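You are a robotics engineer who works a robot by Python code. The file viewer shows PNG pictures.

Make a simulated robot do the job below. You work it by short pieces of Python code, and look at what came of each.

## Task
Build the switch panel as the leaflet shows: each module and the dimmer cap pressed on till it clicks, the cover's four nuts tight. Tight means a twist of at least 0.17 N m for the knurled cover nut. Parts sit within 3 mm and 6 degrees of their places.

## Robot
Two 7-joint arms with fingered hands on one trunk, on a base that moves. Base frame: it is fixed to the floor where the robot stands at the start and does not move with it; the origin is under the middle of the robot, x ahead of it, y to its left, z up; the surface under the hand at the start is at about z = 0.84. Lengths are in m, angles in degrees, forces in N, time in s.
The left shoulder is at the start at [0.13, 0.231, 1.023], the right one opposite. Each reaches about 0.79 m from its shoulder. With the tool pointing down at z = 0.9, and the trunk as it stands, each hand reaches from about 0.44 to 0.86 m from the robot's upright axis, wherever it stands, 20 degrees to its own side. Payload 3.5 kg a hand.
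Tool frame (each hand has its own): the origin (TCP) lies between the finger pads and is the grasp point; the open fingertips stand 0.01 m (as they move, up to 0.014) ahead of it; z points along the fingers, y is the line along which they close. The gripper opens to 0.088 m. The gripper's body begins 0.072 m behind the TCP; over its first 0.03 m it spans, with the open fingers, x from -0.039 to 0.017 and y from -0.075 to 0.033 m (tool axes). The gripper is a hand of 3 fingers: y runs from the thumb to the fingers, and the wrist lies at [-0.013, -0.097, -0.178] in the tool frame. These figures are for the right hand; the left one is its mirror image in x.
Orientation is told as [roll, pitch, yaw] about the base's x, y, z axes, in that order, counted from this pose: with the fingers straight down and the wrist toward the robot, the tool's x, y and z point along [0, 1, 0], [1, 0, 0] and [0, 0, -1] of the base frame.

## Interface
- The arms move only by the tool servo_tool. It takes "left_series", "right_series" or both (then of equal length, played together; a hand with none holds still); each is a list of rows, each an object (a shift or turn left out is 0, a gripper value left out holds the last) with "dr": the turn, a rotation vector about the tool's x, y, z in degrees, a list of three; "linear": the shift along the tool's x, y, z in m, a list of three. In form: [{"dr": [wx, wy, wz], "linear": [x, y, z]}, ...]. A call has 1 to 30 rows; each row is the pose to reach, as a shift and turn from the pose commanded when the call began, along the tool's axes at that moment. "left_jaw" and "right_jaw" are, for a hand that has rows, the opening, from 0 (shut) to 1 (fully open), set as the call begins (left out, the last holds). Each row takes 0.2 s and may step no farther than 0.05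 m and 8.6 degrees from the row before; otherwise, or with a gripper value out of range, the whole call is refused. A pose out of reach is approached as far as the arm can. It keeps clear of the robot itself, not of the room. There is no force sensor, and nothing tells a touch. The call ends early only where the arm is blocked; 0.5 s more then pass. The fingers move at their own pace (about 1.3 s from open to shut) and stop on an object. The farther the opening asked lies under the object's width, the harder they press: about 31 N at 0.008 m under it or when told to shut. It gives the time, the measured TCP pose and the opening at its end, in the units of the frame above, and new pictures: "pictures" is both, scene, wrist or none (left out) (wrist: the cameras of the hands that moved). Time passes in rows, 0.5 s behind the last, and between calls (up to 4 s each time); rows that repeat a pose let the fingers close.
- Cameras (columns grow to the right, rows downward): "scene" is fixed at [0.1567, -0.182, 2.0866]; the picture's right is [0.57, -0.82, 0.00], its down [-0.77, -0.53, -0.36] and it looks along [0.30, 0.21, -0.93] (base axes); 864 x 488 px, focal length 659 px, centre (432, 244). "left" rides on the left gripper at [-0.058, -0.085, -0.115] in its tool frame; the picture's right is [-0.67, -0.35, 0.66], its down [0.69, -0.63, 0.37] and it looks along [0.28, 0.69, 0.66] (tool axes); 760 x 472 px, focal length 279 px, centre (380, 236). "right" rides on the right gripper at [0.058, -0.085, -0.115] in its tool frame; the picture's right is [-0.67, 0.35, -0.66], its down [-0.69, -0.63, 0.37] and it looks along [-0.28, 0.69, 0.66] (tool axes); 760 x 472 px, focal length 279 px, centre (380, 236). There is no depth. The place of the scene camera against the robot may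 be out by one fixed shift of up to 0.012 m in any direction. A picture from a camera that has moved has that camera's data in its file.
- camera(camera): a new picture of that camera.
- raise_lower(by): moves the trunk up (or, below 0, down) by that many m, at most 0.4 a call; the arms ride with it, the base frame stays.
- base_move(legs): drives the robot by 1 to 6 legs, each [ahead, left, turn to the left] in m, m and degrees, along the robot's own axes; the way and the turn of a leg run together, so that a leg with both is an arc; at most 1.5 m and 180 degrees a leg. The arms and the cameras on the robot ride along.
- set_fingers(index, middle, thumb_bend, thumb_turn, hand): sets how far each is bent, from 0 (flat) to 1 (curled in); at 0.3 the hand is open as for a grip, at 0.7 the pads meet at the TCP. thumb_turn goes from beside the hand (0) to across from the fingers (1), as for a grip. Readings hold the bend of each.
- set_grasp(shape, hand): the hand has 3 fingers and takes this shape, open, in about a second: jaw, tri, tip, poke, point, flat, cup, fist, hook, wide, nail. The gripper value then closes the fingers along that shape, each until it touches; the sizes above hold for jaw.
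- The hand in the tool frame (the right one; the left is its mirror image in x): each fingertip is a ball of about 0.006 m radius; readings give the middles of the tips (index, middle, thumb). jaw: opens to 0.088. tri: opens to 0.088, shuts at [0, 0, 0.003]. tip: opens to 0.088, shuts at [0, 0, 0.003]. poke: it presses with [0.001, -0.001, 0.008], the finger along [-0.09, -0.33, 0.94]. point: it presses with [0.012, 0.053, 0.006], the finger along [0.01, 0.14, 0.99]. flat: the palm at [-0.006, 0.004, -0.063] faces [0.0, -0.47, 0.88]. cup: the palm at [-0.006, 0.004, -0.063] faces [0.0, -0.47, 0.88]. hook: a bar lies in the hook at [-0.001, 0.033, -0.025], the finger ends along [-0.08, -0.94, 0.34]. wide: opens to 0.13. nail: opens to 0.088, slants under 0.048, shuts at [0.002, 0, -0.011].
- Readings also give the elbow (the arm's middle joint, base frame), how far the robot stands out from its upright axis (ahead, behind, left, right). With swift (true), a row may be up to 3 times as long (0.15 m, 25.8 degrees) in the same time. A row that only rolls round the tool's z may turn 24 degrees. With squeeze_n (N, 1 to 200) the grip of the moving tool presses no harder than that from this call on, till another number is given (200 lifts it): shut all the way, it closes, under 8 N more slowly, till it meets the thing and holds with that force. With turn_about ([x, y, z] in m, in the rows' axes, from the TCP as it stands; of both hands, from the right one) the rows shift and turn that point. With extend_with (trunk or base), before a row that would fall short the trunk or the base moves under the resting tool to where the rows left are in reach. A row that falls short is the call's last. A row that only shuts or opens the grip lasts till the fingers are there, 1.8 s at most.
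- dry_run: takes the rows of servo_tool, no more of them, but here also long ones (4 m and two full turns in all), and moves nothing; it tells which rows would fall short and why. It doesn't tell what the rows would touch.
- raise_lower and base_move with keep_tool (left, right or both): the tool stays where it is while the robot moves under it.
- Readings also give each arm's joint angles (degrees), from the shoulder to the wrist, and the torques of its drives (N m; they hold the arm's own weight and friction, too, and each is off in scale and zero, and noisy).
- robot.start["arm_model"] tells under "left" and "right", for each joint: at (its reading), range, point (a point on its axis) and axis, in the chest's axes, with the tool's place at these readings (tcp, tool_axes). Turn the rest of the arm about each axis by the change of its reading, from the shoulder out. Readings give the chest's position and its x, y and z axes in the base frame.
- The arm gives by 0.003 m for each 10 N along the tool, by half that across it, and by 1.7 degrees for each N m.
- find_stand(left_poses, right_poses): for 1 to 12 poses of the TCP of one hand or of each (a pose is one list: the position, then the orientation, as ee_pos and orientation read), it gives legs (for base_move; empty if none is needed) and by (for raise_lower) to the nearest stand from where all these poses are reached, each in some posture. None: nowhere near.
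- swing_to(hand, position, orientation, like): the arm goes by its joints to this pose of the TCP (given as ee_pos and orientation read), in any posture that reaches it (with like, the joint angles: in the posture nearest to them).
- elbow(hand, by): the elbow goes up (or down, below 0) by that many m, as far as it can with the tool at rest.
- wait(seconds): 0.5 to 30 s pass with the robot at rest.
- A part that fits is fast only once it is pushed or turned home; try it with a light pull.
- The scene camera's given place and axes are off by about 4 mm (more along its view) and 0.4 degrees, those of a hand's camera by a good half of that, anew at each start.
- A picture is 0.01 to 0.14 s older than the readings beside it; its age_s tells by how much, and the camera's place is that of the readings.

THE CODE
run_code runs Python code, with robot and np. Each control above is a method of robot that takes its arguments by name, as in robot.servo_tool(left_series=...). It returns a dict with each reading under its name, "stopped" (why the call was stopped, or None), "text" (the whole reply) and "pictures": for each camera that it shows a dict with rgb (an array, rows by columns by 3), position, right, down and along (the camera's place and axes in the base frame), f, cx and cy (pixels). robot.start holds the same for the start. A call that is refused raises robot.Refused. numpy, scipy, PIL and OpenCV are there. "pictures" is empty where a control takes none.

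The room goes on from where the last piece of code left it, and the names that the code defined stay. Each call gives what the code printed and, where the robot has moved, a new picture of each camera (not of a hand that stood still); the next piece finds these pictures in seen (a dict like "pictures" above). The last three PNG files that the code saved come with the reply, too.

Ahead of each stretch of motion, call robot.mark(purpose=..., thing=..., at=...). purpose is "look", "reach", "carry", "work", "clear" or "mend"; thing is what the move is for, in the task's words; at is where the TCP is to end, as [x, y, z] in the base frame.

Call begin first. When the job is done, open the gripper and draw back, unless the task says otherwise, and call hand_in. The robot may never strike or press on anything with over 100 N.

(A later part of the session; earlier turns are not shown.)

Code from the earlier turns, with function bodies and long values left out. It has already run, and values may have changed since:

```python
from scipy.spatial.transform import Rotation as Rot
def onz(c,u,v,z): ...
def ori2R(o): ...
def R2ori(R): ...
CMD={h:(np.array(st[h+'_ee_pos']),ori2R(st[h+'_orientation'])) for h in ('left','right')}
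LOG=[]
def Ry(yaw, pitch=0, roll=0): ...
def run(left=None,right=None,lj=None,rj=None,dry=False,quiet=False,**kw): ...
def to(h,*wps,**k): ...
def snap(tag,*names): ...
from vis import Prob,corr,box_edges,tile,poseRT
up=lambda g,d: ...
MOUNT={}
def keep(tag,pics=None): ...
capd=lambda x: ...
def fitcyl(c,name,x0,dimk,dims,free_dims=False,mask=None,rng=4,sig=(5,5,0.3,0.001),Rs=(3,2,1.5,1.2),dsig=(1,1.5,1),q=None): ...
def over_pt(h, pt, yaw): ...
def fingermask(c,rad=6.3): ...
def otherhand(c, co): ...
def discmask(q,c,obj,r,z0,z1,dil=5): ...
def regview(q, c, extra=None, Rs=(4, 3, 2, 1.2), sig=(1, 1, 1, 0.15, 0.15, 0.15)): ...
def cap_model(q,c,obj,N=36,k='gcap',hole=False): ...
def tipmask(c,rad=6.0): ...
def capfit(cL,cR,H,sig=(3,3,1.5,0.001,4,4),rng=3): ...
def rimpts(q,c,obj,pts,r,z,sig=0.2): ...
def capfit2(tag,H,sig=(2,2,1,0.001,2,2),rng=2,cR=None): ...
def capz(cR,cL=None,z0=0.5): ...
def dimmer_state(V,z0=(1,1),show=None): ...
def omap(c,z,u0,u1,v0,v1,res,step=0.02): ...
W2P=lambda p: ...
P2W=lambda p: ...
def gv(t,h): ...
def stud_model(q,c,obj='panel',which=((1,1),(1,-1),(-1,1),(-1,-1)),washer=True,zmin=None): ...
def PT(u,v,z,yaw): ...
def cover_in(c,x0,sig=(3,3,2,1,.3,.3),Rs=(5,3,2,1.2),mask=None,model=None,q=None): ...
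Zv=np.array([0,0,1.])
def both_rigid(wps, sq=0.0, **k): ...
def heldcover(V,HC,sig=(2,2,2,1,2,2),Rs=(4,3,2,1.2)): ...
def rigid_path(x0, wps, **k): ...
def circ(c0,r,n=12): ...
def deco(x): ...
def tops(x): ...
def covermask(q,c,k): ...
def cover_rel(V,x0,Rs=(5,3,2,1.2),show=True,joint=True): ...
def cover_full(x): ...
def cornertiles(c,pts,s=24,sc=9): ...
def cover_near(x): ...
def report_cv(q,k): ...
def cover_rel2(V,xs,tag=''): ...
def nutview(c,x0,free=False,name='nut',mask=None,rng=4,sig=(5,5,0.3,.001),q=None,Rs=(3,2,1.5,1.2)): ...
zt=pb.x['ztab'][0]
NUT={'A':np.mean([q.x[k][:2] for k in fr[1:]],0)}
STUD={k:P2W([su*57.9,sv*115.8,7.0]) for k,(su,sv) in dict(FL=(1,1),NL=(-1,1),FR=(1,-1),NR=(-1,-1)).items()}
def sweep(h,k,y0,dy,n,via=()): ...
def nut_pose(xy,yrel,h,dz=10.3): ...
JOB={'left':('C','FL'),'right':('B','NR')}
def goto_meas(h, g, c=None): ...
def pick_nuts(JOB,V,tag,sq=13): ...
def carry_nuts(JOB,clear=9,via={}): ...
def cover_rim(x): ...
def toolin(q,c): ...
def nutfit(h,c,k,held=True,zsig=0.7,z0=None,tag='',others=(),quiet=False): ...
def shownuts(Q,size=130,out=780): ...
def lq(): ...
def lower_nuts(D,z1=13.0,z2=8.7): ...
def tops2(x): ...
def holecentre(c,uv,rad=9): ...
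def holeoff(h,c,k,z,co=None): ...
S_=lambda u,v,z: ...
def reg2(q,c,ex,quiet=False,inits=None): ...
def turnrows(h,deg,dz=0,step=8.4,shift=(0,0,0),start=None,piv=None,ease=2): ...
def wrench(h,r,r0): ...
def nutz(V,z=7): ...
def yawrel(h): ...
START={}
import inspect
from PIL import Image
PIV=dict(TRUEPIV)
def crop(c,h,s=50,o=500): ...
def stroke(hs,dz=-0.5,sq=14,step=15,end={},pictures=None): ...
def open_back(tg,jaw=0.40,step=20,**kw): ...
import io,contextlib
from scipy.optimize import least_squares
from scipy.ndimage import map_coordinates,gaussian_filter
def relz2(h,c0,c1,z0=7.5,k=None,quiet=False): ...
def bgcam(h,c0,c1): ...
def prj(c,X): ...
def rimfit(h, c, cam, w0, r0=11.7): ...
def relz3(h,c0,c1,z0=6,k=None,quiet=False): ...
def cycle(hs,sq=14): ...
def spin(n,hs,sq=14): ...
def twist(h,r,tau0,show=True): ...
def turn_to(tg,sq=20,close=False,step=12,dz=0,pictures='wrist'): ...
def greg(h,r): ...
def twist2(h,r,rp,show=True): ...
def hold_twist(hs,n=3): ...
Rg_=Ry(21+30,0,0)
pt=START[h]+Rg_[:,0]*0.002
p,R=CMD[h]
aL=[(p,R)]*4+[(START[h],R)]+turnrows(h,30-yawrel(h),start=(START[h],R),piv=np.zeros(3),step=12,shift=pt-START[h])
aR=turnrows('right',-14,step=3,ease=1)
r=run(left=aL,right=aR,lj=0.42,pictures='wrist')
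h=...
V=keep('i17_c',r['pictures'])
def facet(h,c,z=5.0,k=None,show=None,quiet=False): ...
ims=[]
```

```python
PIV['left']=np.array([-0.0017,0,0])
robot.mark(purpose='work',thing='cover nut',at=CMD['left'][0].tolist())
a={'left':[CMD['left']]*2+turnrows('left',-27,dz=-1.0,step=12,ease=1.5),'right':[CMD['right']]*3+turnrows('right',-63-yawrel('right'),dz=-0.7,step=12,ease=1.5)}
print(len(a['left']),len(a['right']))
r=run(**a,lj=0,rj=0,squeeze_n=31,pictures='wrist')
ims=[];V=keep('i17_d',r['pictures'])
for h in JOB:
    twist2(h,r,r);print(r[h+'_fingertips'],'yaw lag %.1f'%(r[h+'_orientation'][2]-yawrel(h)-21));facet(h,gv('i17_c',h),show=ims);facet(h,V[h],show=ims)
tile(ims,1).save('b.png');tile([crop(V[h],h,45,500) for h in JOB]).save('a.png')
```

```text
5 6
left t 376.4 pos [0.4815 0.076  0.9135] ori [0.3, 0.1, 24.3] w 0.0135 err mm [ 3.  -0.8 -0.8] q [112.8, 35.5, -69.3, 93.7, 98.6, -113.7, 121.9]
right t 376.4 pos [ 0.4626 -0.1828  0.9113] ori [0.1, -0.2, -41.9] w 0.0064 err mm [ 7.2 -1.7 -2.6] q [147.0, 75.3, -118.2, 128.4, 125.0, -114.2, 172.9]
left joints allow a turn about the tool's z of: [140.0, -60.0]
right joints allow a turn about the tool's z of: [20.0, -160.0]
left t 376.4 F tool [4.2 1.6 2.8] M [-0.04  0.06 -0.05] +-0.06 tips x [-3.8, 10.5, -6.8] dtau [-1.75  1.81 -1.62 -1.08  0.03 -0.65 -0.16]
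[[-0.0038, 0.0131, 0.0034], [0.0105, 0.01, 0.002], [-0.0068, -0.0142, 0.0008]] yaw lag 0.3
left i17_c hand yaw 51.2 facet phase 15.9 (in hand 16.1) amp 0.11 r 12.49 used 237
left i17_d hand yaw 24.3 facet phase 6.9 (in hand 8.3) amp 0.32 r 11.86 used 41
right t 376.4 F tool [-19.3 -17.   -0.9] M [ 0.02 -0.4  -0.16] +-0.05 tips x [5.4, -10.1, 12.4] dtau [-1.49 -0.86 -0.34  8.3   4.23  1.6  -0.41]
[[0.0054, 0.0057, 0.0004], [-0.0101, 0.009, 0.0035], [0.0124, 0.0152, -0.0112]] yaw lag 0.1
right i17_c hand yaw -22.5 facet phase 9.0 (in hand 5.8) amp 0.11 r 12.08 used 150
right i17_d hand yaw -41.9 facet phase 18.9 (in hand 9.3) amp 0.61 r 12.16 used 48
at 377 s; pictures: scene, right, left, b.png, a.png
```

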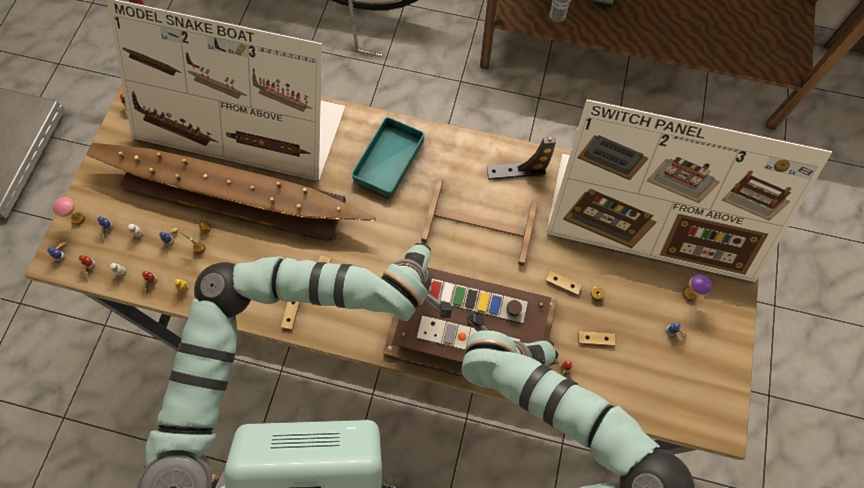

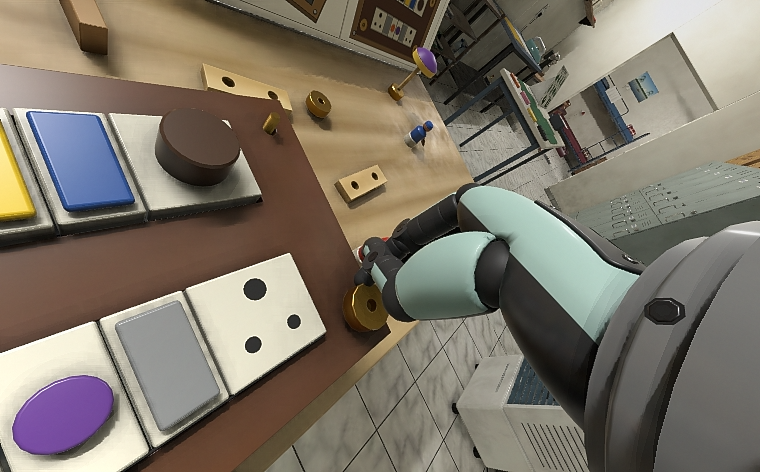

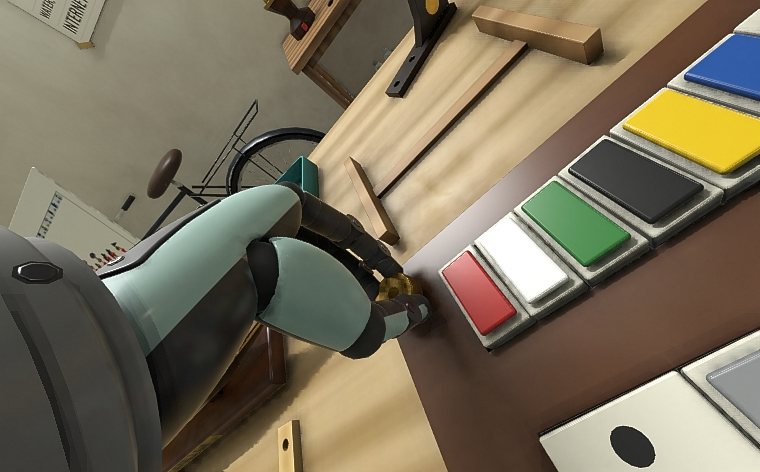

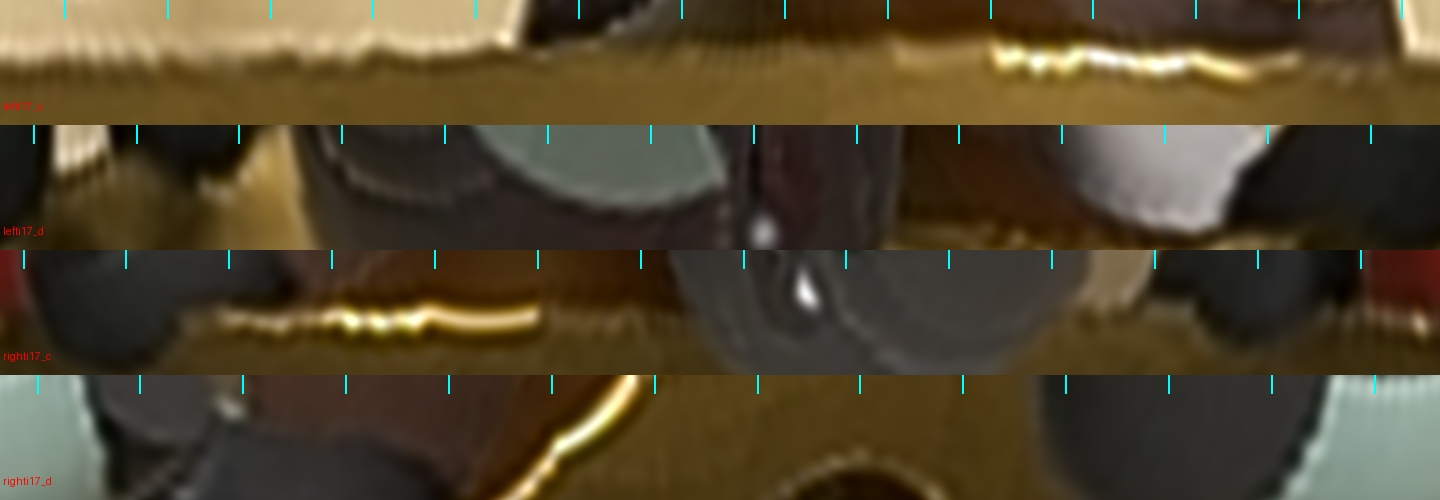

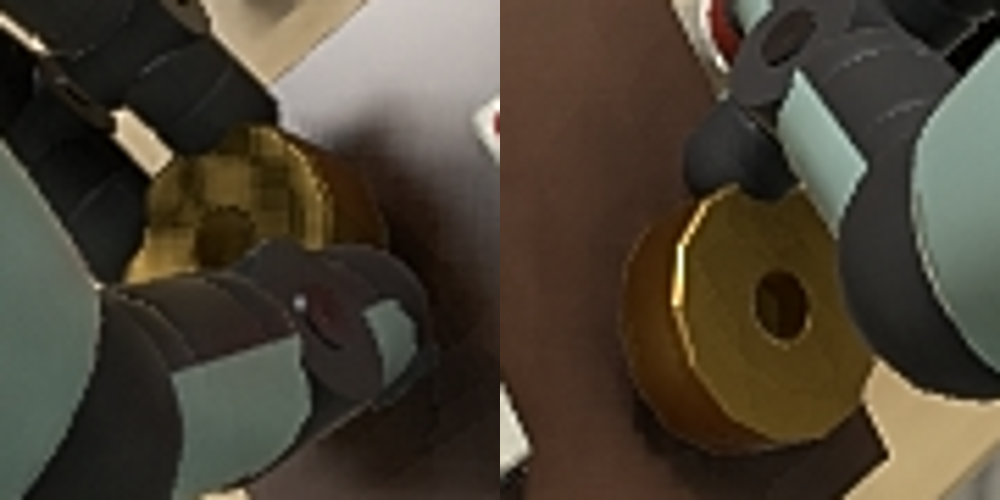

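```python
p,R=CMD['right'];aR=[(p+Zv*0.003,R),(p+Zv*0.008,R),(p+Zv*0.012,R)]+[(p+Zv*0.012,R)]*3
robot.mark(purpose='mend',thing='cover nut',at=aR[-1][0].tolist())
r=run(left=[CMD['left']],right=aR,lj=0.42,rj=0.42,pictures='both')
V=keep('i17_e',r['pictures']);ims=[]
for h in JOB: twist2(h,r,r);print(r[h+'_fingertips'])
from PIL import ImageDraw
def tipov(h,c,s=55,o=660):
    im=crop(c,h,s,o);u0=(398 if h=='left' else 366)-s;d=ImageDraw.Draw(im);k=o/2/s;p,R=c['tcp']
    for t in c['tips']:
        w=p+R@t;q=(prj(c,w)-[u0,295-s])*k;rr=0.006/((w-c['position'])@c['along'])*c['f']*k;d.ellipse([q[0]-rr,q[1]-rr,q[0]+rr,q[1]+rr],outline=(255,0,0))
    return im
tile([tipov('left',gv('b16','left')),tipov('left',gv('s2','left')),tipov('right',gv('b16','right')),tipov('right',gv('i17_b','right'))]).save('a.png')
print(MOUNT)
```

```text
left t 378.3 pos [0.4797 0.0775 0.914 ] ori [0.2, 0.0, 24.4] w 0.0373 err mm [ 1.2  0.7 -0.3] q [112.7, 35.4, -69.2, 93.2, 98.5, -113.5, 121.4]
right t 378.3 pos [ 0.4572 -0.1809  0.9253] ori [-0.2, 0.0, -41.9] w 0.0384 err mm [ 1.8  0.2 -0.6] q [148.8, 75.4, -118.2, 127.7, 127.5, -115.2, 172.1]
left joints allow a turn about the tool's z of: [140.0, -60.0]
right joints allow a turn about the tool's z of: [20.0, -150.0]
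left t 378.3 F tool [-0.4  0.3  0.4] M [0.   0.02 0.03] +-0.06 tips x [-5.2, 9.8, -0.4] dtau [-0.29 -0.34  0.08 -0.15  0.02  0.03  0.03]
[[-0.0052, 0.0258, 0.0031], [0.0098, 0.0243, 0.0028], [-0.0004, -0.0255, 0.0025]]
right t 378.3 F tool [ 0.6 -0.2  0.5] M [-0.01  0.03  0.01] +-0.05 tips x [5.8, -9.1, -0.1] dtau [-0.65 -0.14  0.36 -0.12  0.02  0.06 -0.01]
[[0.0058, 0.0237, 0.0034], [-0.0091, 0.0238, 0.0034], [-0.0001, -0.0243, 0.0017]]
{'left': (array([[-0.6701,  0.6854,  0.2851],
       [-0.3484, -0.6295,  0.6945],
       [ 0.6554,  0.3661,  0.6606]]), array([-0.0585, -0.0857, -0.1149])), 'right': (array([[-0.6699, -0.6856, -0.2849],
       [ 0.3483, -0.6291,  0.6949],
       [-0.6557,  0.3662,  0.6602]]), array([ 0.0576, -0.0851, -0.1141]))}
at 378 s; pictures: scene, right, left, a.png
```

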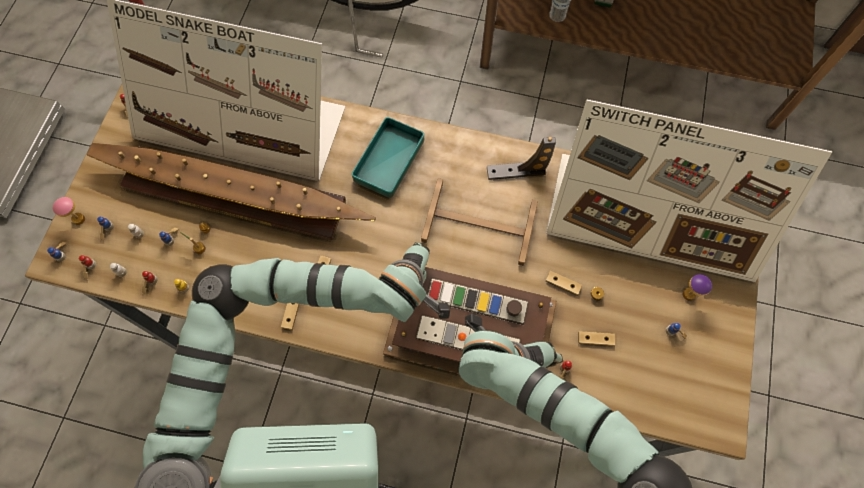

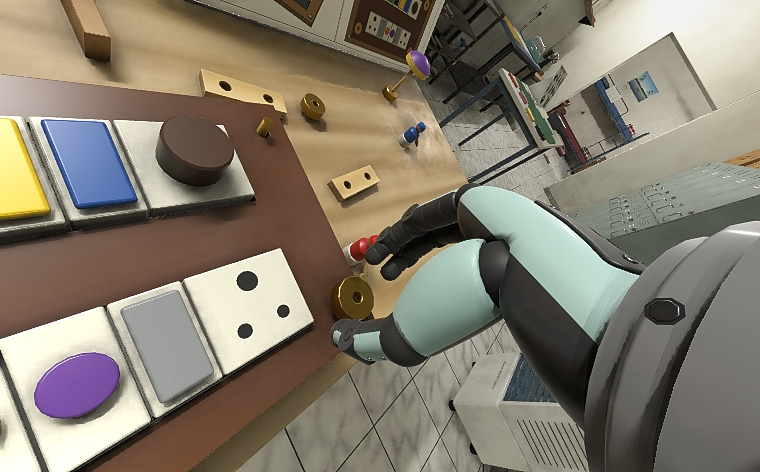

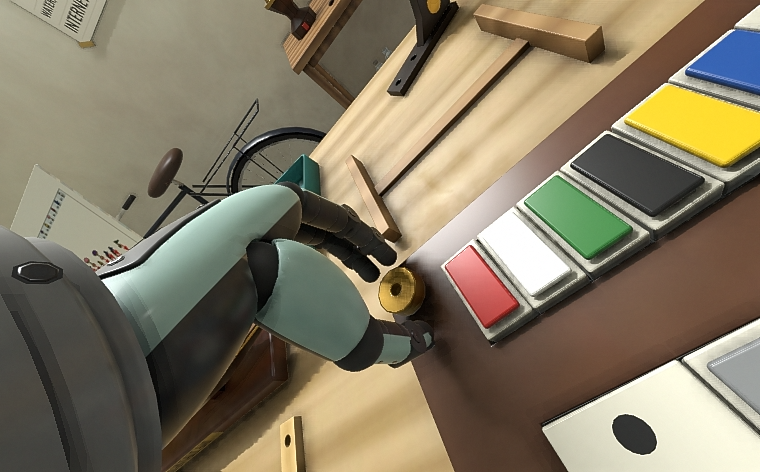

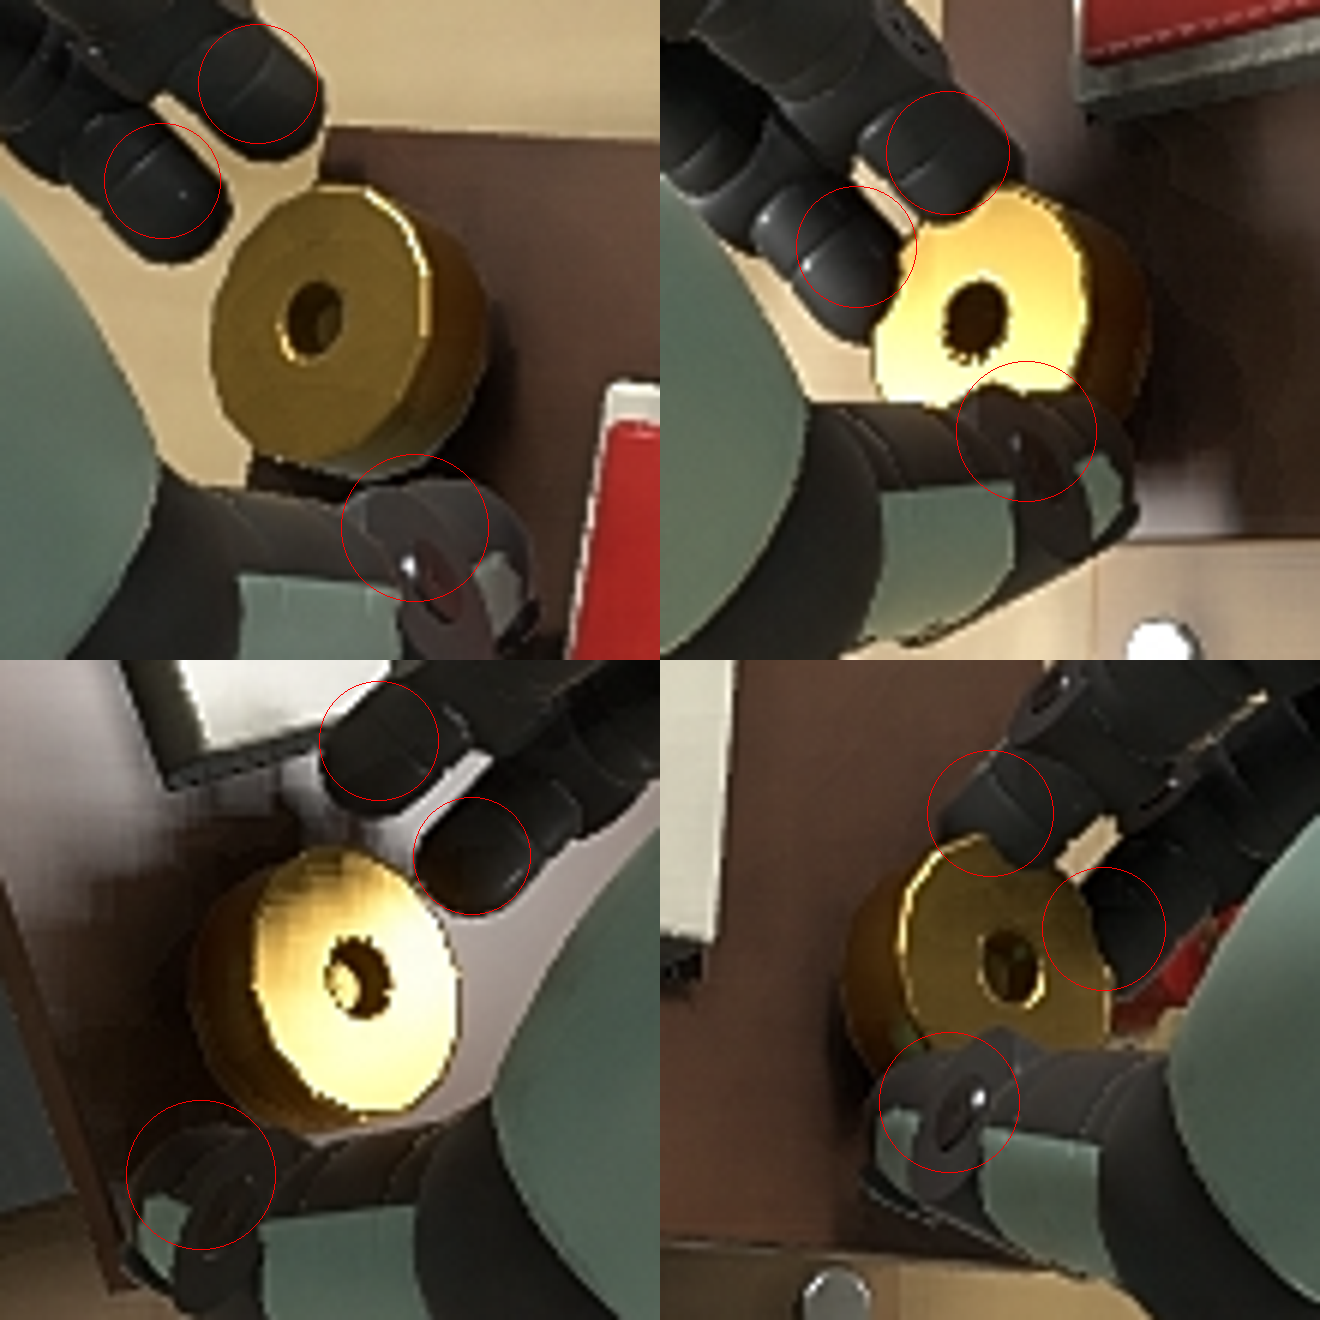

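```python
s_=inspect.getsource(facet).replace("def facet(h,c,z=5.0,k=None,show=None,quiet=False):","def facet(h,c,z=5.0,k=None,show=None,quiet=False,uv=None):").replace("holecentre(c,(370,290) if h=='right' else (396,291))","holecentre(c,uv or ((370,290) if h=='right' else (396,291)))");exec(s_)
ims=[]
facet('left',gv('i17_c','left'),show=ims);facet('left',V['left'],show=ims,uv=(395,290))
facet('right',gv('i17_c','right'),show=ims);facet('right',gv('i17_d','right'),show=ims,uv=(372,305));facet('right',V['right'],show=ims,uv=(356,297))
tile(ims,1).save('a.png')
s0=gv('n0','scene')['rgb'].astype(int);s1=V['scene']['rgb'].astype(int)
Image.fromarray(np.clip(abs(s1-s0)*3,0,255).astype(np.uint8)[230:420,340:720]).resize((1520,760),Image.BICUBIC).save('b.png')
```

```text
left i17_c hand yaw 51.2 facet phase 15.9 (in hand 16.1) amp 0.11 r 12.49 used 237
left i17_e hand yaw 24.4 facet phase 16.5 (in hand 17.8) amp 0.13 r 12.19 used 238
right i17_c hand yaw -22.5 facet phase 9.0 (in hand 5.8) amp 0.11 r 12.08 used 150
right i17_d hand yaw -41.9 facet phase 8.9 (in hand 25.0) amp 0.14 r 11.98 used 164
right i17_e hand yaw -42.0 facet phase 9.7 (in hand 0.2) amp 0.11 r 12.11 used 238
at 378 s; pictures: a.png, b.png
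```

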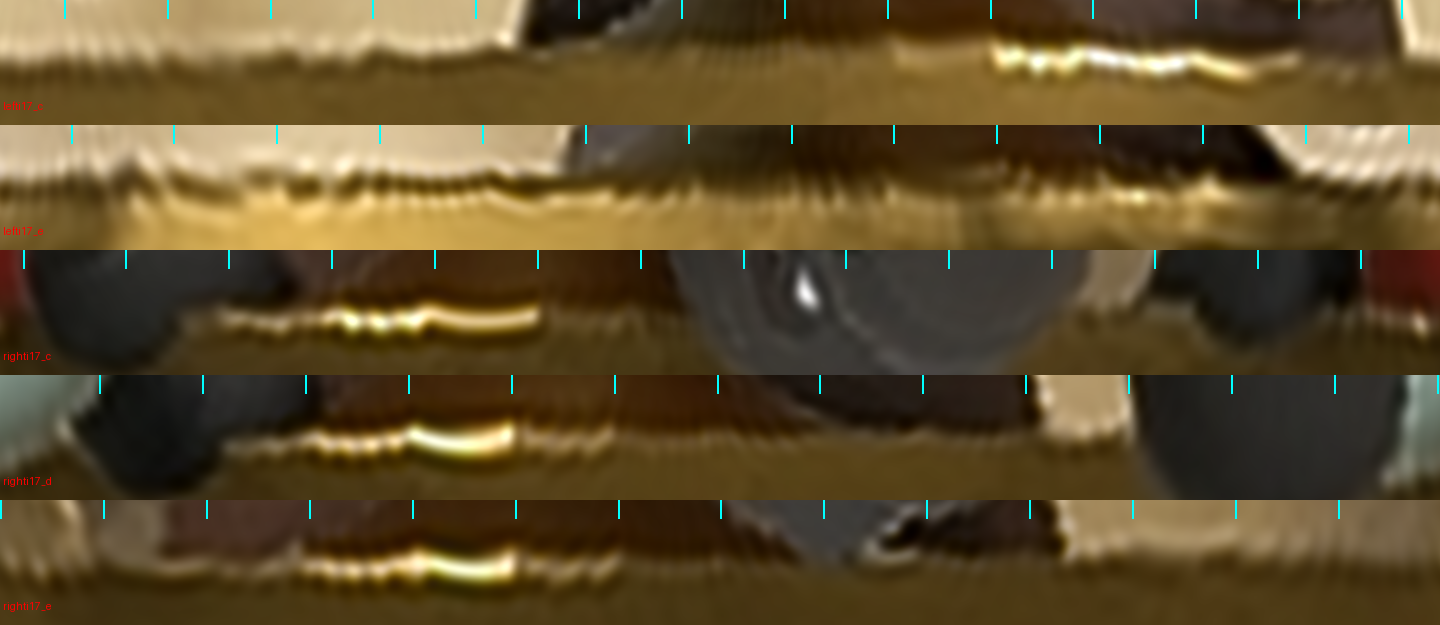

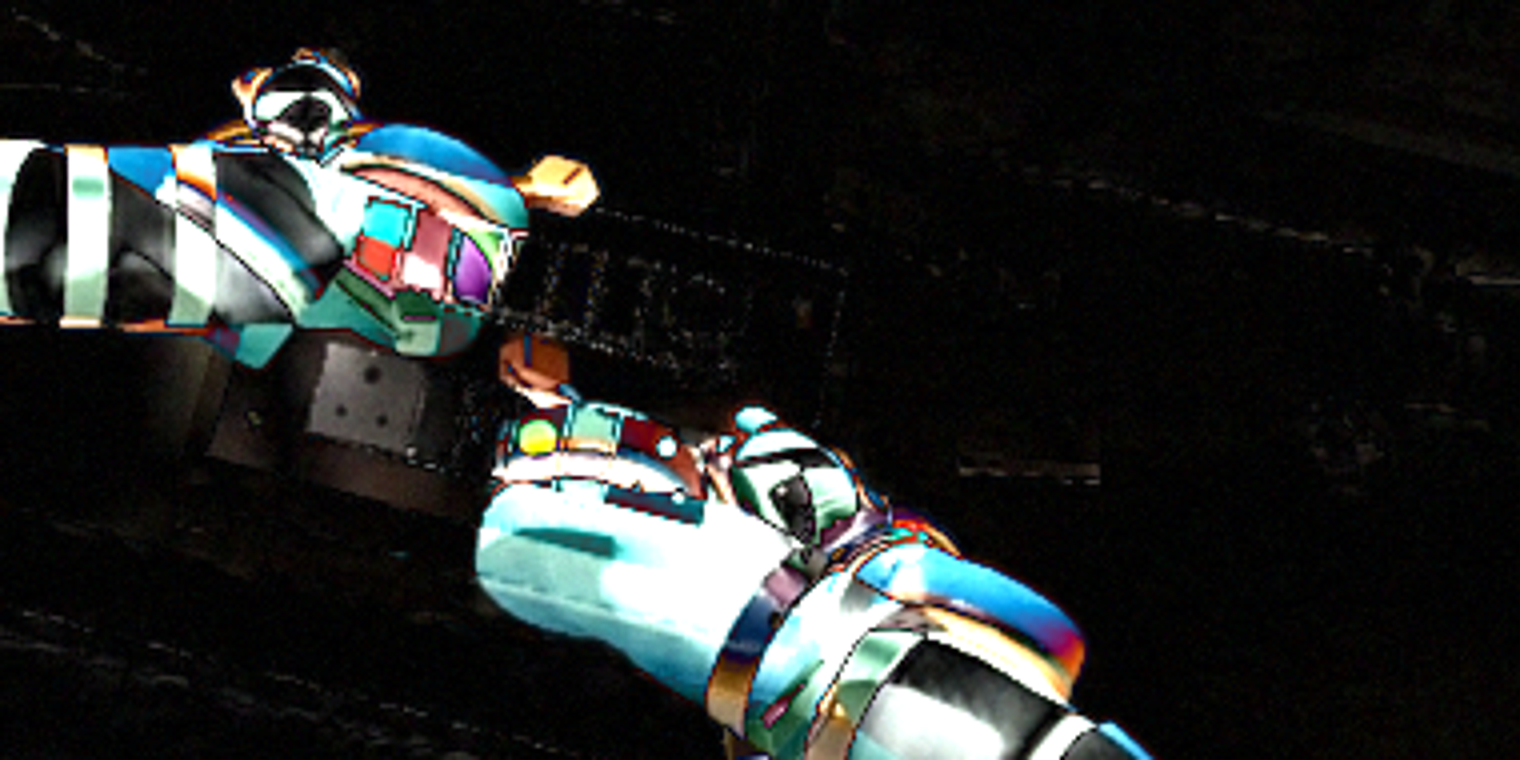

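```python
def nutintool(h,c,z=5.0,uv=None):
    u,v=holecentre(c,uv or ((370,291) if h=='right' else (395,291)))[:2];p,R=c['tcp'];w=onz(c,u,v,STUD[JOB[h][1]][2]+(z+9.6)*1e-3);return R.T@(w-p)*1e3
for t in ('s2','b16','i17_c','i17_e'): print(t,'left',nutintool('left',gv(t,'left'),8.3 if t=='s2' else 5.3).round(1))
for t in ('s2','b16','e16','i17_b','i17_c'): print(t,'right',nutintool('right',gv(t,'right'),8.3 if t=='s2' else 5).round(1))
O=holeoff('left',V['left'],'FL',5)
for r_ in LOG[-6:]: print(r_['t'],r_['left_bend'],r_['right_bend'])
print(CMD['left'][0],START)
```

```text
s2 left [-0.5 -4.3  0.5]
b16 left [-0.8 -4.4 -0.2]
i17_c left [-1.8 -3.1  0.3]
i17_e left [-2.7 -3.8 -1.4]
s2 right [-2.7 -1.8 -0.2]
b16 right [-1.7 -3.3 -2.8]
e16 right [-0.7 -3.  -3. ]
i17_b right [-1.3 -1.8 -1. ]
i17_c right [ 0.4 -2.3 -2.3]
left FL px 396.0 289.3 offset at z=5.0 [ 0.27 -0.19] | nearest the axis at z=5.11 [ 0.19 -0.24] | TCP vs stud [-0.4  2.  13.4]
365.9 [0.54, 0.54, 0.52, 1.0] [0.54, 0.55, 0.54, 1.0]
368.4 [0.63, 0.66, 0.61, 0.97] [0.63, 0.64, 0.61, 1.0]
371.3 [0.72, 0.61, 0.65, 0.99] [0.64, 0.65, 0.61, 1.0]
373.8 [0.53, 0.53, 0.52, 1.0] [0.64, 0.66, 0.61, 1.0]
376.4 [0.64, 0.67, 0.61, 0.98] [0.71, 0.68, 0.81, 0.96]
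378.3 [0.53, 0.53, 0.53, 1.0] [0.53, 0.53, 0.53, 1.0]
[0.4785 0.0768 0.9143] {'left': array([0.4794, 0.075 , 0.9153]), 'right': array([ 0.4542, -0.1812,  0.9146])}
at 378 s; pictures: none, as the robot has not moved
```

```python
Rr=Ry(21-36,0,0);pr=START['right']+Rr[:,0]*0.002
p,R=CMD['right'];aR=turnrows('right',27,piv=np.zeros(3),step=8.4,shift=pr-p+Zv*0.003)+[(pr,Rr)]
p,R=CMD['left'];aL=[(p+R[:,1]*0.001-Zv*0.0005,R)]
robot.mark(purpose='reach',thing='cover nut',at=pr.tolist())
r=run(left=aL,right=aR,pictures='wrist');V=keep('i18_a',r['pictures'])
O=nutz(V,5)
for h in JOB: facet(h,V[h])
tile([crop(V[h],h,45,500) for h in JOB]).save('a.png')
```

```text
left t 379.9 pos [0.479  0.0796 0.9127] ori [0.2, 0.1, 24.4] w 0.0378 err mm [-0.4  2.4 -1.1] q [112.5, 35.3, -69.2, 93.0, 98.3, -113.3, 121.2]
right t 379.9 pos [ 0.455  -0.1797  0.9128] ori [-0.2, -0.1, -15.1] w 0.0383 err mm [ 0.3 -0.4 -1.8] q [139.8, 86.4, -108.8, 136.2, 108.6, -104.9, 144.5]
left joints allow a turn about the tool's z of: [140.0, -60.0]
right joints allow a turn about the tool's z of: [40.0, -130.0]
right NR px 372.7 291.7 offset at z=5.0 [0.22 0.18] | nearest the axis at z=4.88 [0.25 0.08] | TCP vs stud [ 1.4  0.7 12.2]
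left FL px 395.5 290.8 offset at z=5.0 [0.51 0.12] | nearest the axis at z=5.56 [ 0.14 -0.18] | TCP vs stud [ 0.8  2.  12.8]
left i18_a hand yaw 24.4 facet phase 17.3 (in hand 18.6) amp 0.14 r 12.24 used 239
right i18_a hand yaw -15.1 facet phase 9.7 (in hand 24.9) amp 0.12 r 12.26 used 240
at 380 s; pictures: scene, right, a.png
```

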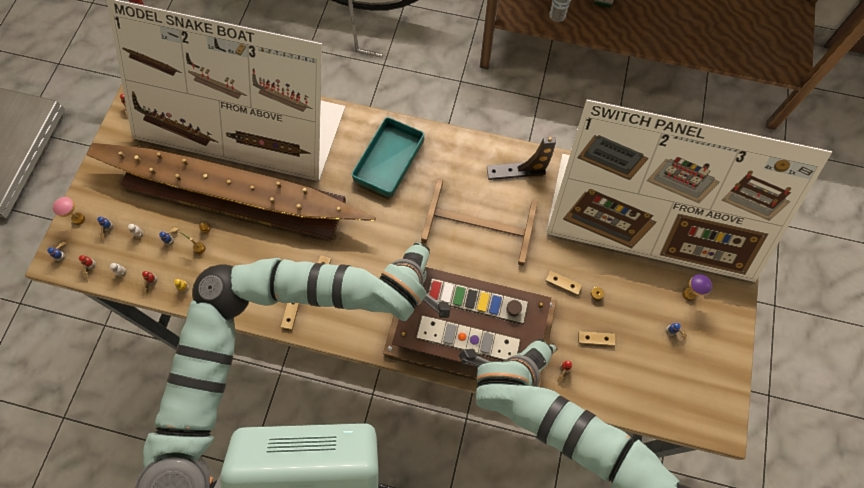

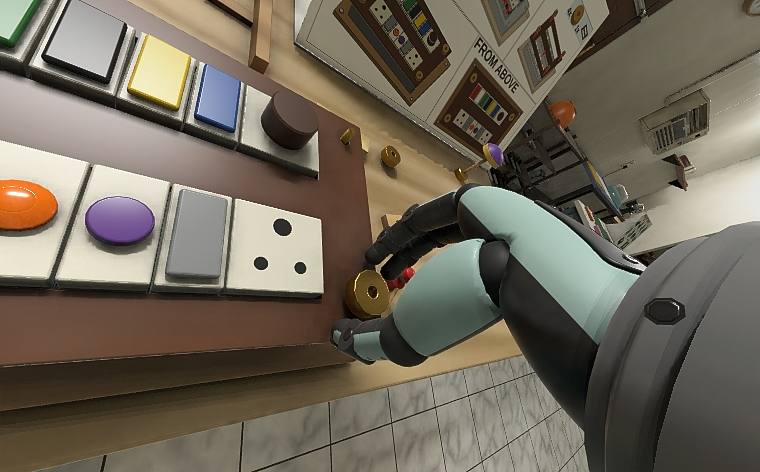

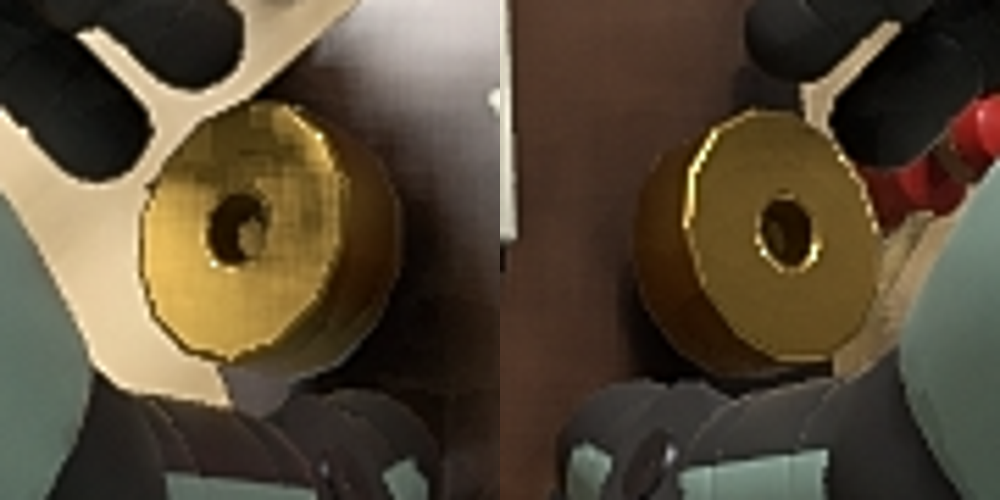

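```python
def tighten(hs,tag,deg=15,sh=5.0,sq=25,back=True):
    C0={h:CMD[h] for h in hs};a={}
    for h in hs:
        p,R=C0[h];Rm=Rot.from_euler('z',-deg*0.7,degrees=True).as_matrix()@R
        a[h]=[C0[h]]+[(p-Rm[:,0]*sh*1e-3*s,Rot.from_euler('z',-deg*s,degrees=True).as_matrix()@R) for s in (0.3,0.7,1.0)];a[h[0]+'j']=0
    robot.mark(purpose='work',thing='cover nut',at=a[h][-1][0].tolist())
    with contextlib.redirect_stdout(io.StringIO()):
        r=run(**a,squeeze_n=sq,pictures='wrist');yc={h:yawrel(h)+21 for h in hs};pc={h:CMD[h] for h in hs}
        a={}
        for h in hs:
            R=CMD[h][1];a[h]=[((CMD[h][0]+C0[h][0])/2,R),(C0[h][0],R),(C0[h][0],R)];a[h[0]+'j']=0.42
        r2=run(**a,pictures='wrist')
    V1=keep(tag+'t',r['pictures']);V2=keep(tag+'o',r2['pictures']) if len(r2['pictures'])>=len(hs) else snap(tag+'o',*hs)
    for h in hs:
        w=twist2(h,r,r);T_=np.array(r[h+'_fingertips'])*1e3;Fx=(ori2R(r[h+'_orientation']).T@w[:3])[0];Ft=-2*T_[2,0]
        print('  tips',T_.round(1).tolist(),'yaw lag %.1f'%(r[h+'_orientation'][2]-yc[h]),'err tool',(pc[h][1].T@(np.array(r[h+'_ee_pos'])-pc[h][0])*1e3).round(1),'model T %.2f'%((10.6*(Ft-Fx)+12*Ft+0.8*sq*(T_[2,0]-T_[:2,0].mean()))/1e3))
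        facet(h,V2[h])
    tile([crop(v[h],h,45,450) for v in (V1,V2) for h in hs]).save('a.png');return r,V2
r,V=tighten(['left','right'],'t1')
```

```text
left t 382.2 F tool [-5.7  2.2 -0.7] M [ 0.04 -0.04 -0.07] +-0.05 tips x [-4.2, 9.6, -1.6] dtau [ 1.29 -2.42  0.85  0.84 -0.08  0.93  0.13]
  tips [[-4.2, 14.3, 2.6], [9.6, 9.1, 2.4], [-1.6, -15.3, 2.4]] yaw lag 0.3 err tool [5.7 2.  1.5] model T 0.05
left t1o hand yaw 9.1 facet phase 7.9 (in hand 24.4) amp 0.02 r 11.86 used 196
right t 382.2 F tool [-18.   -6.   -4.2] M [ 0.01 -0.24 -0.27] +-0.05 tips x [1.9, -8.7, -2.9] dtau [-1.44  1.94 -2.09  4.12  2.31 -0.8  -0.26]
  tips [[1.9, 13.9, 3.3], [-8.7, 15.1, 3.4], [-2.9, -13.7, 2.0]] yaw lag 0.5 err tool [7.6 1.  2.6] model T 0.33
right t1o hand yaw -30.2 facet phase 7.6 (in hand 12.1) amp 0.11 r 12.26 used 238
at 383 s; pictures: scene, right, left, a.png
```

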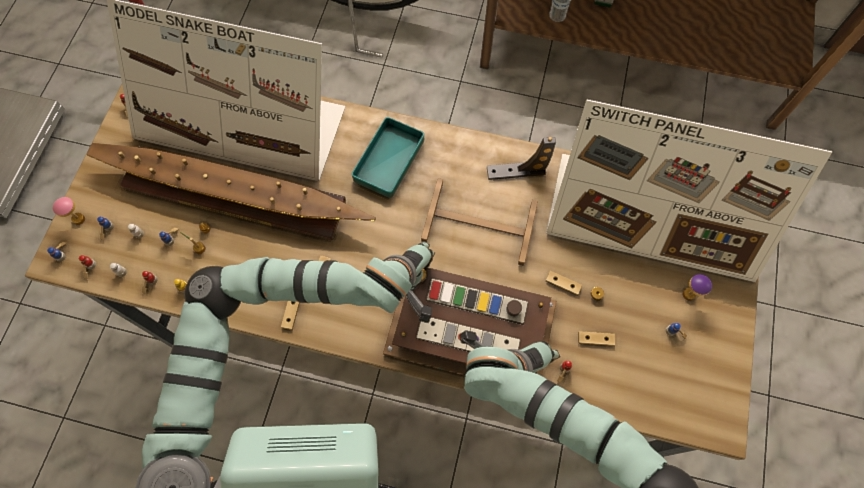

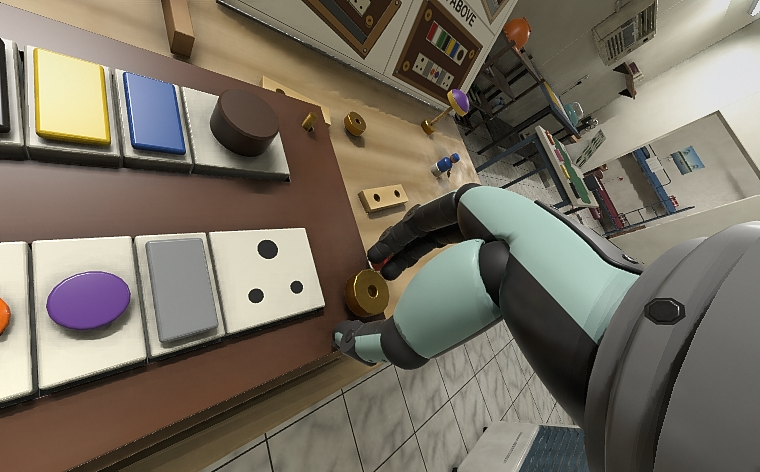

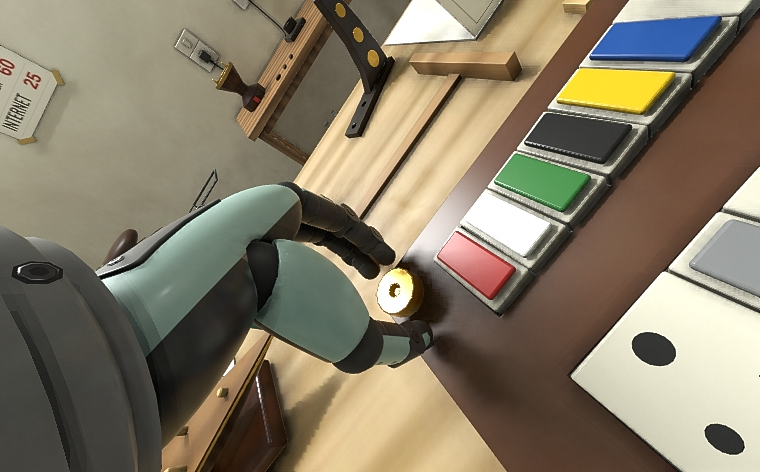

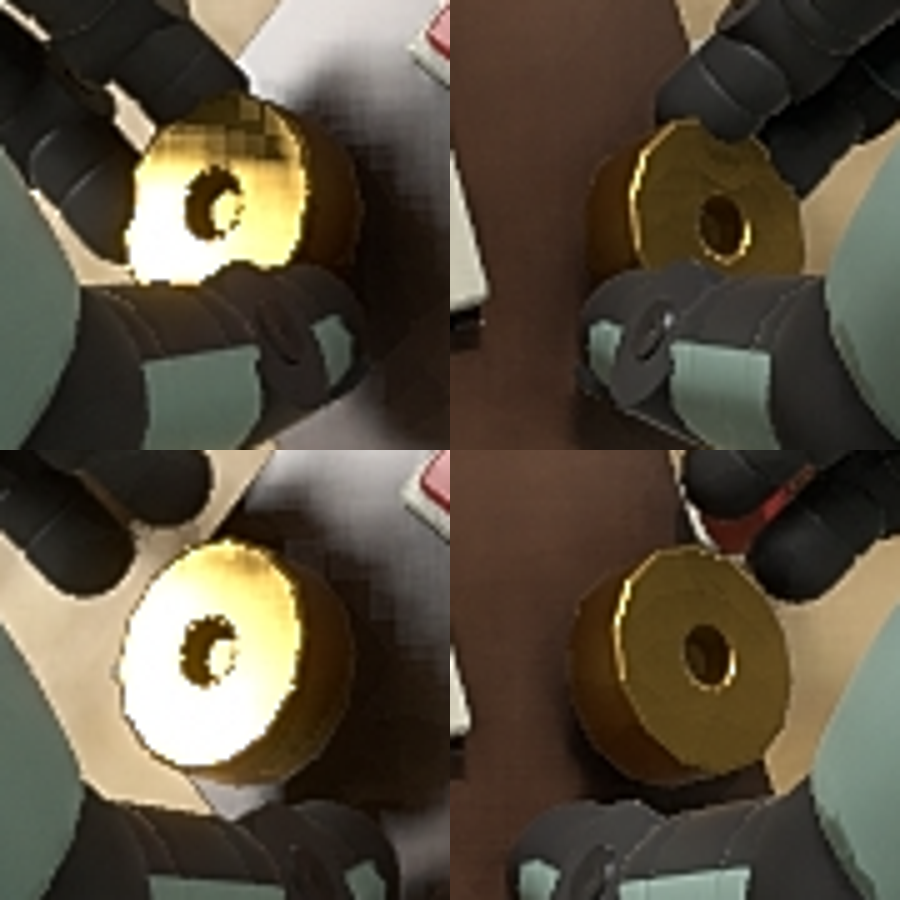

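```python
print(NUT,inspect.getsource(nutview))
gA=nut_pose(NUT['A'],5,'right',dz=12);p,R=CMD['right']
aR=to('right',(np.r_[p[:2],0.955],None),(np.r_[gA[0][:2],0.955],gA[1]),up(gA,0.04),v=0.04,acc=0.012,vend=0.008,blend=0.03)
Rl=Ry(21+40,0,0);pl=START['left']+Rl[:,0]*0.0007-Zv*0.0008
aL=turnrows('left',40-yawrel('left'),piv=np.zeros(3),step=8.4,shift=pl-CMD['left'][0])
rr=run(left=aL,right=aR,dry=True)
```

```text
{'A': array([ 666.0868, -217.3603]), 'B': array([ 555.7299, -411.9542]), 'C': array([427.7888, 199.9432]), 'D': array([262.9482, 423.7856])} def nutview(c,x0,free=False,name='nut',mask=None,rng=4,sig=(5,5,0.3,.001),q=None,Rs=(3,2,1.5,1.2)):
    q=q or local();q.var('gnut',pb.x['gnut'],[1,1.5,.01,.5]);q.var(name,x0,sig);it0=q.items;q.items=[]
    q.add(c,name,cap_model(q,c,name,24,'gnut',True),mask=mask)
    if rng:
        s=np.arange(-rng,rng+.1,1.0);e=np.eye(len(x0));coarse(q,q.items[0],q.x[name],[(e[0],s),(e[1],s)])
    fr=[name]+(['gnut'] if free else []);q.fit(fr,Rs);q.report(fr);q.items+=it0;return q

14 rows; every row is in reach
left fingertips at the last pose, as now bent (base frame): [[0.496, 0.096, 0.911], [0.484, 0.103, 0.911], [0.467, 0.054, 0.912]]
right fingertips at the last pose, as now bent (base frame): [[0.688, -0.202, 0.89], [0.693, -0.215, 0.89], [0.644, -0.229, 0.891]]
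at 383 s; pictures: scene
```

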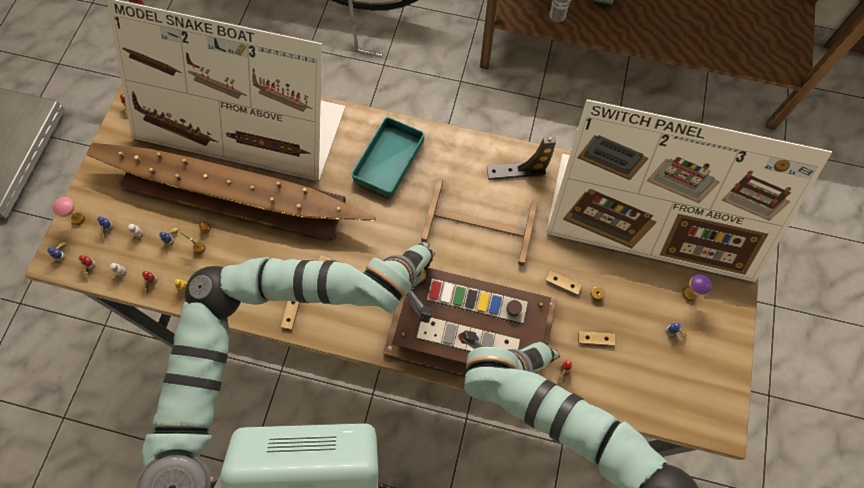

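```python
robot.mark(purpose='reach',thing='cover nut',at=gA[0].tolist())
r=run(left=aL,right=aR,rj=0.43,pictures='wrist');V=keep('i19',r['pictures'])
JOB={'left':('C','FL'),'right':('A','FR')}
ims=[];facet('left',gv('i17_c','left'),show=ims);facet('left',V['left'],show=ims);O=holeoff('left',V['left'],'FL',5)
relz3('left',gv('b16','left'),V['left'],5)
tile(ims,1).save('b.png')
c=V['right'];qn=nutview(c,np.r_[NUT['A'],zt+3.5,0],mask=tipmask(c),rng=5,sig=(5,5,.6,.001))
tile([crop(V['left'],'left',45,550),qn.around(c,'nut',110,550,5)]).save('a.png')
```

```text
left t 386.8 pos [0.4778 0.0756 0.9142] ori [0.1, 0.1, 61.2] w 0.0373 err mm [-1.   0.2 -0.3] q [126.2, 26.0, -85.3, 77.9, 122.3, -127.4, 161.1]
right t 386.8 pos [ 0.6663 -0.2168  0.8929] ori [0.2, 0.1, 26.1] w 0.0387 err mm [ 0.2 -0.1 -1.7] q [113.3, 85.3, -94.9, 86.9, 107.8, -56.6, 38.9]
left joints allow a turn about the tool's z of: [180.0, -30.0]
right joints allow a turn about the tool's z of: [120.0, -80.0]
left i17_c hand yaw 51.2 facet phase 15.9 (in hand 16.1) amp 0.11 r 12.49 used 237
left i19 hand yaw 61.1 facet phase 16.1 (in hand 6.5) amp 0.11 r 12.47 used 235
left FL px 394.2 291.9 offset at z=5.0 [-0.15  0.51] | nearest the axis at z=5.52 [-0.27  0.07] | TCP vs stud [-0.4  1.7 12.5]
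left b16 -> i19 dz 2.49 side [6.64 0.69] r 12.45 12.56 phase 8.1 16.3 cw mod 25.7: 17.5 amp 0.11 0.11
nut [ 662.97 -216.69  846.23   -0.  ] +- [0.31 0.09 0.48 0.  ]
   right i19 nut n 49 med 0.22
at 387 s; pictures: scene, right, left, b.png, a.png
```

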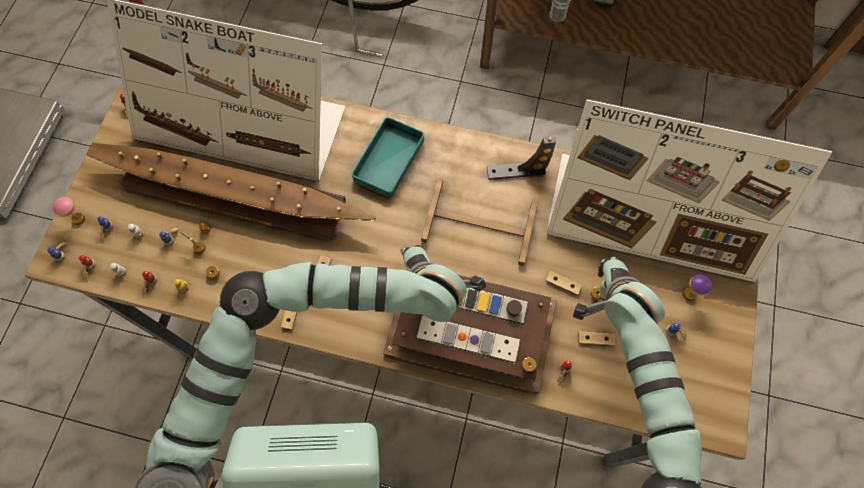

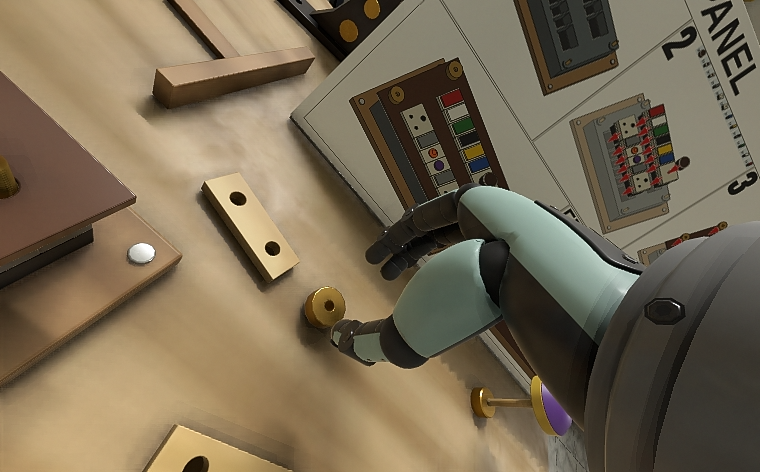

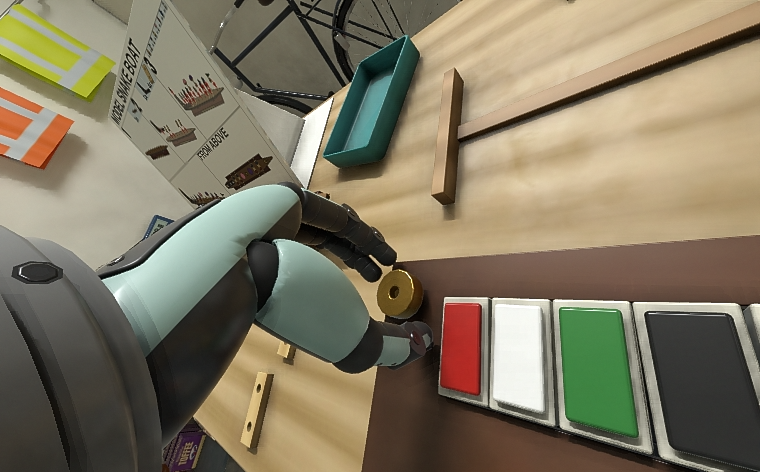

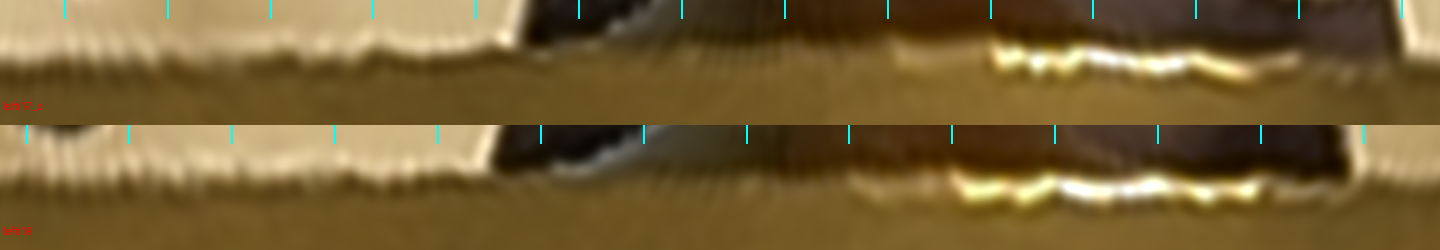

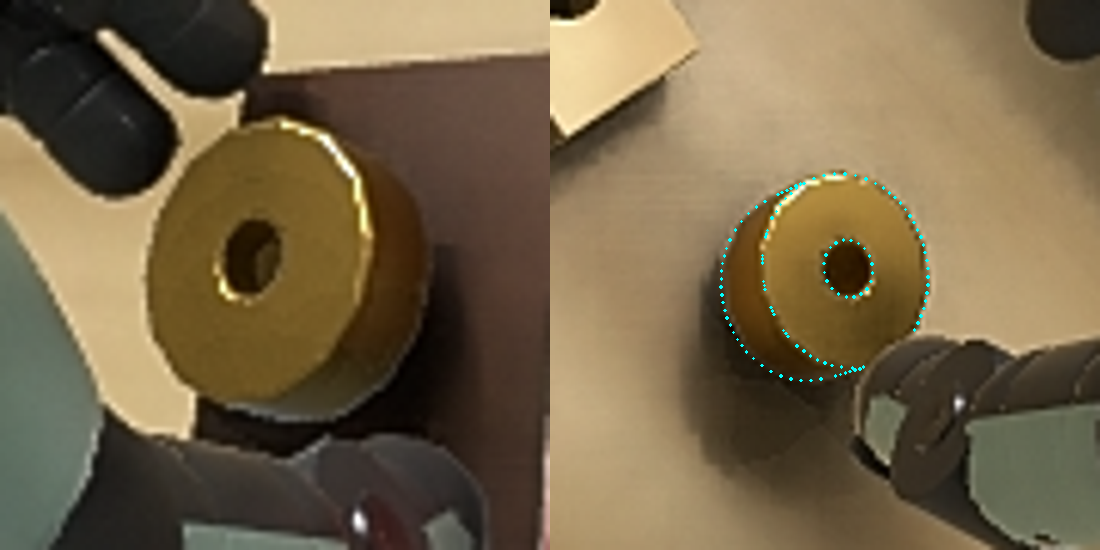

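```python
r,V2=tighten(['left'],'t2',deg=13,sh=6.5,sq=25)
```

```text
left t 389.0 F tool [-15.2  -0.5  -3.3] M [ 0.    0.08 -0.11] +-0.06 tips x [-1.5, 9.5, -1.5] dtau [ 3.57 -3.98  3.61 -0.65 -1.    1.41  0.35]
  tips [[-1.5, 15.4, 3.0], [9.5, 11.0, 3.2], [-1.5, -14.7, 2.3]] yaw lag 0.6 err tool [ 4.4  1.  -0.2] model T 0.12
left t2o hand yaw 48.3 facet phase 16.5 (in hand 19.6) amp 0.12 r 12.50 used 233
at 390 s; pictures: scene, left, a.png
```

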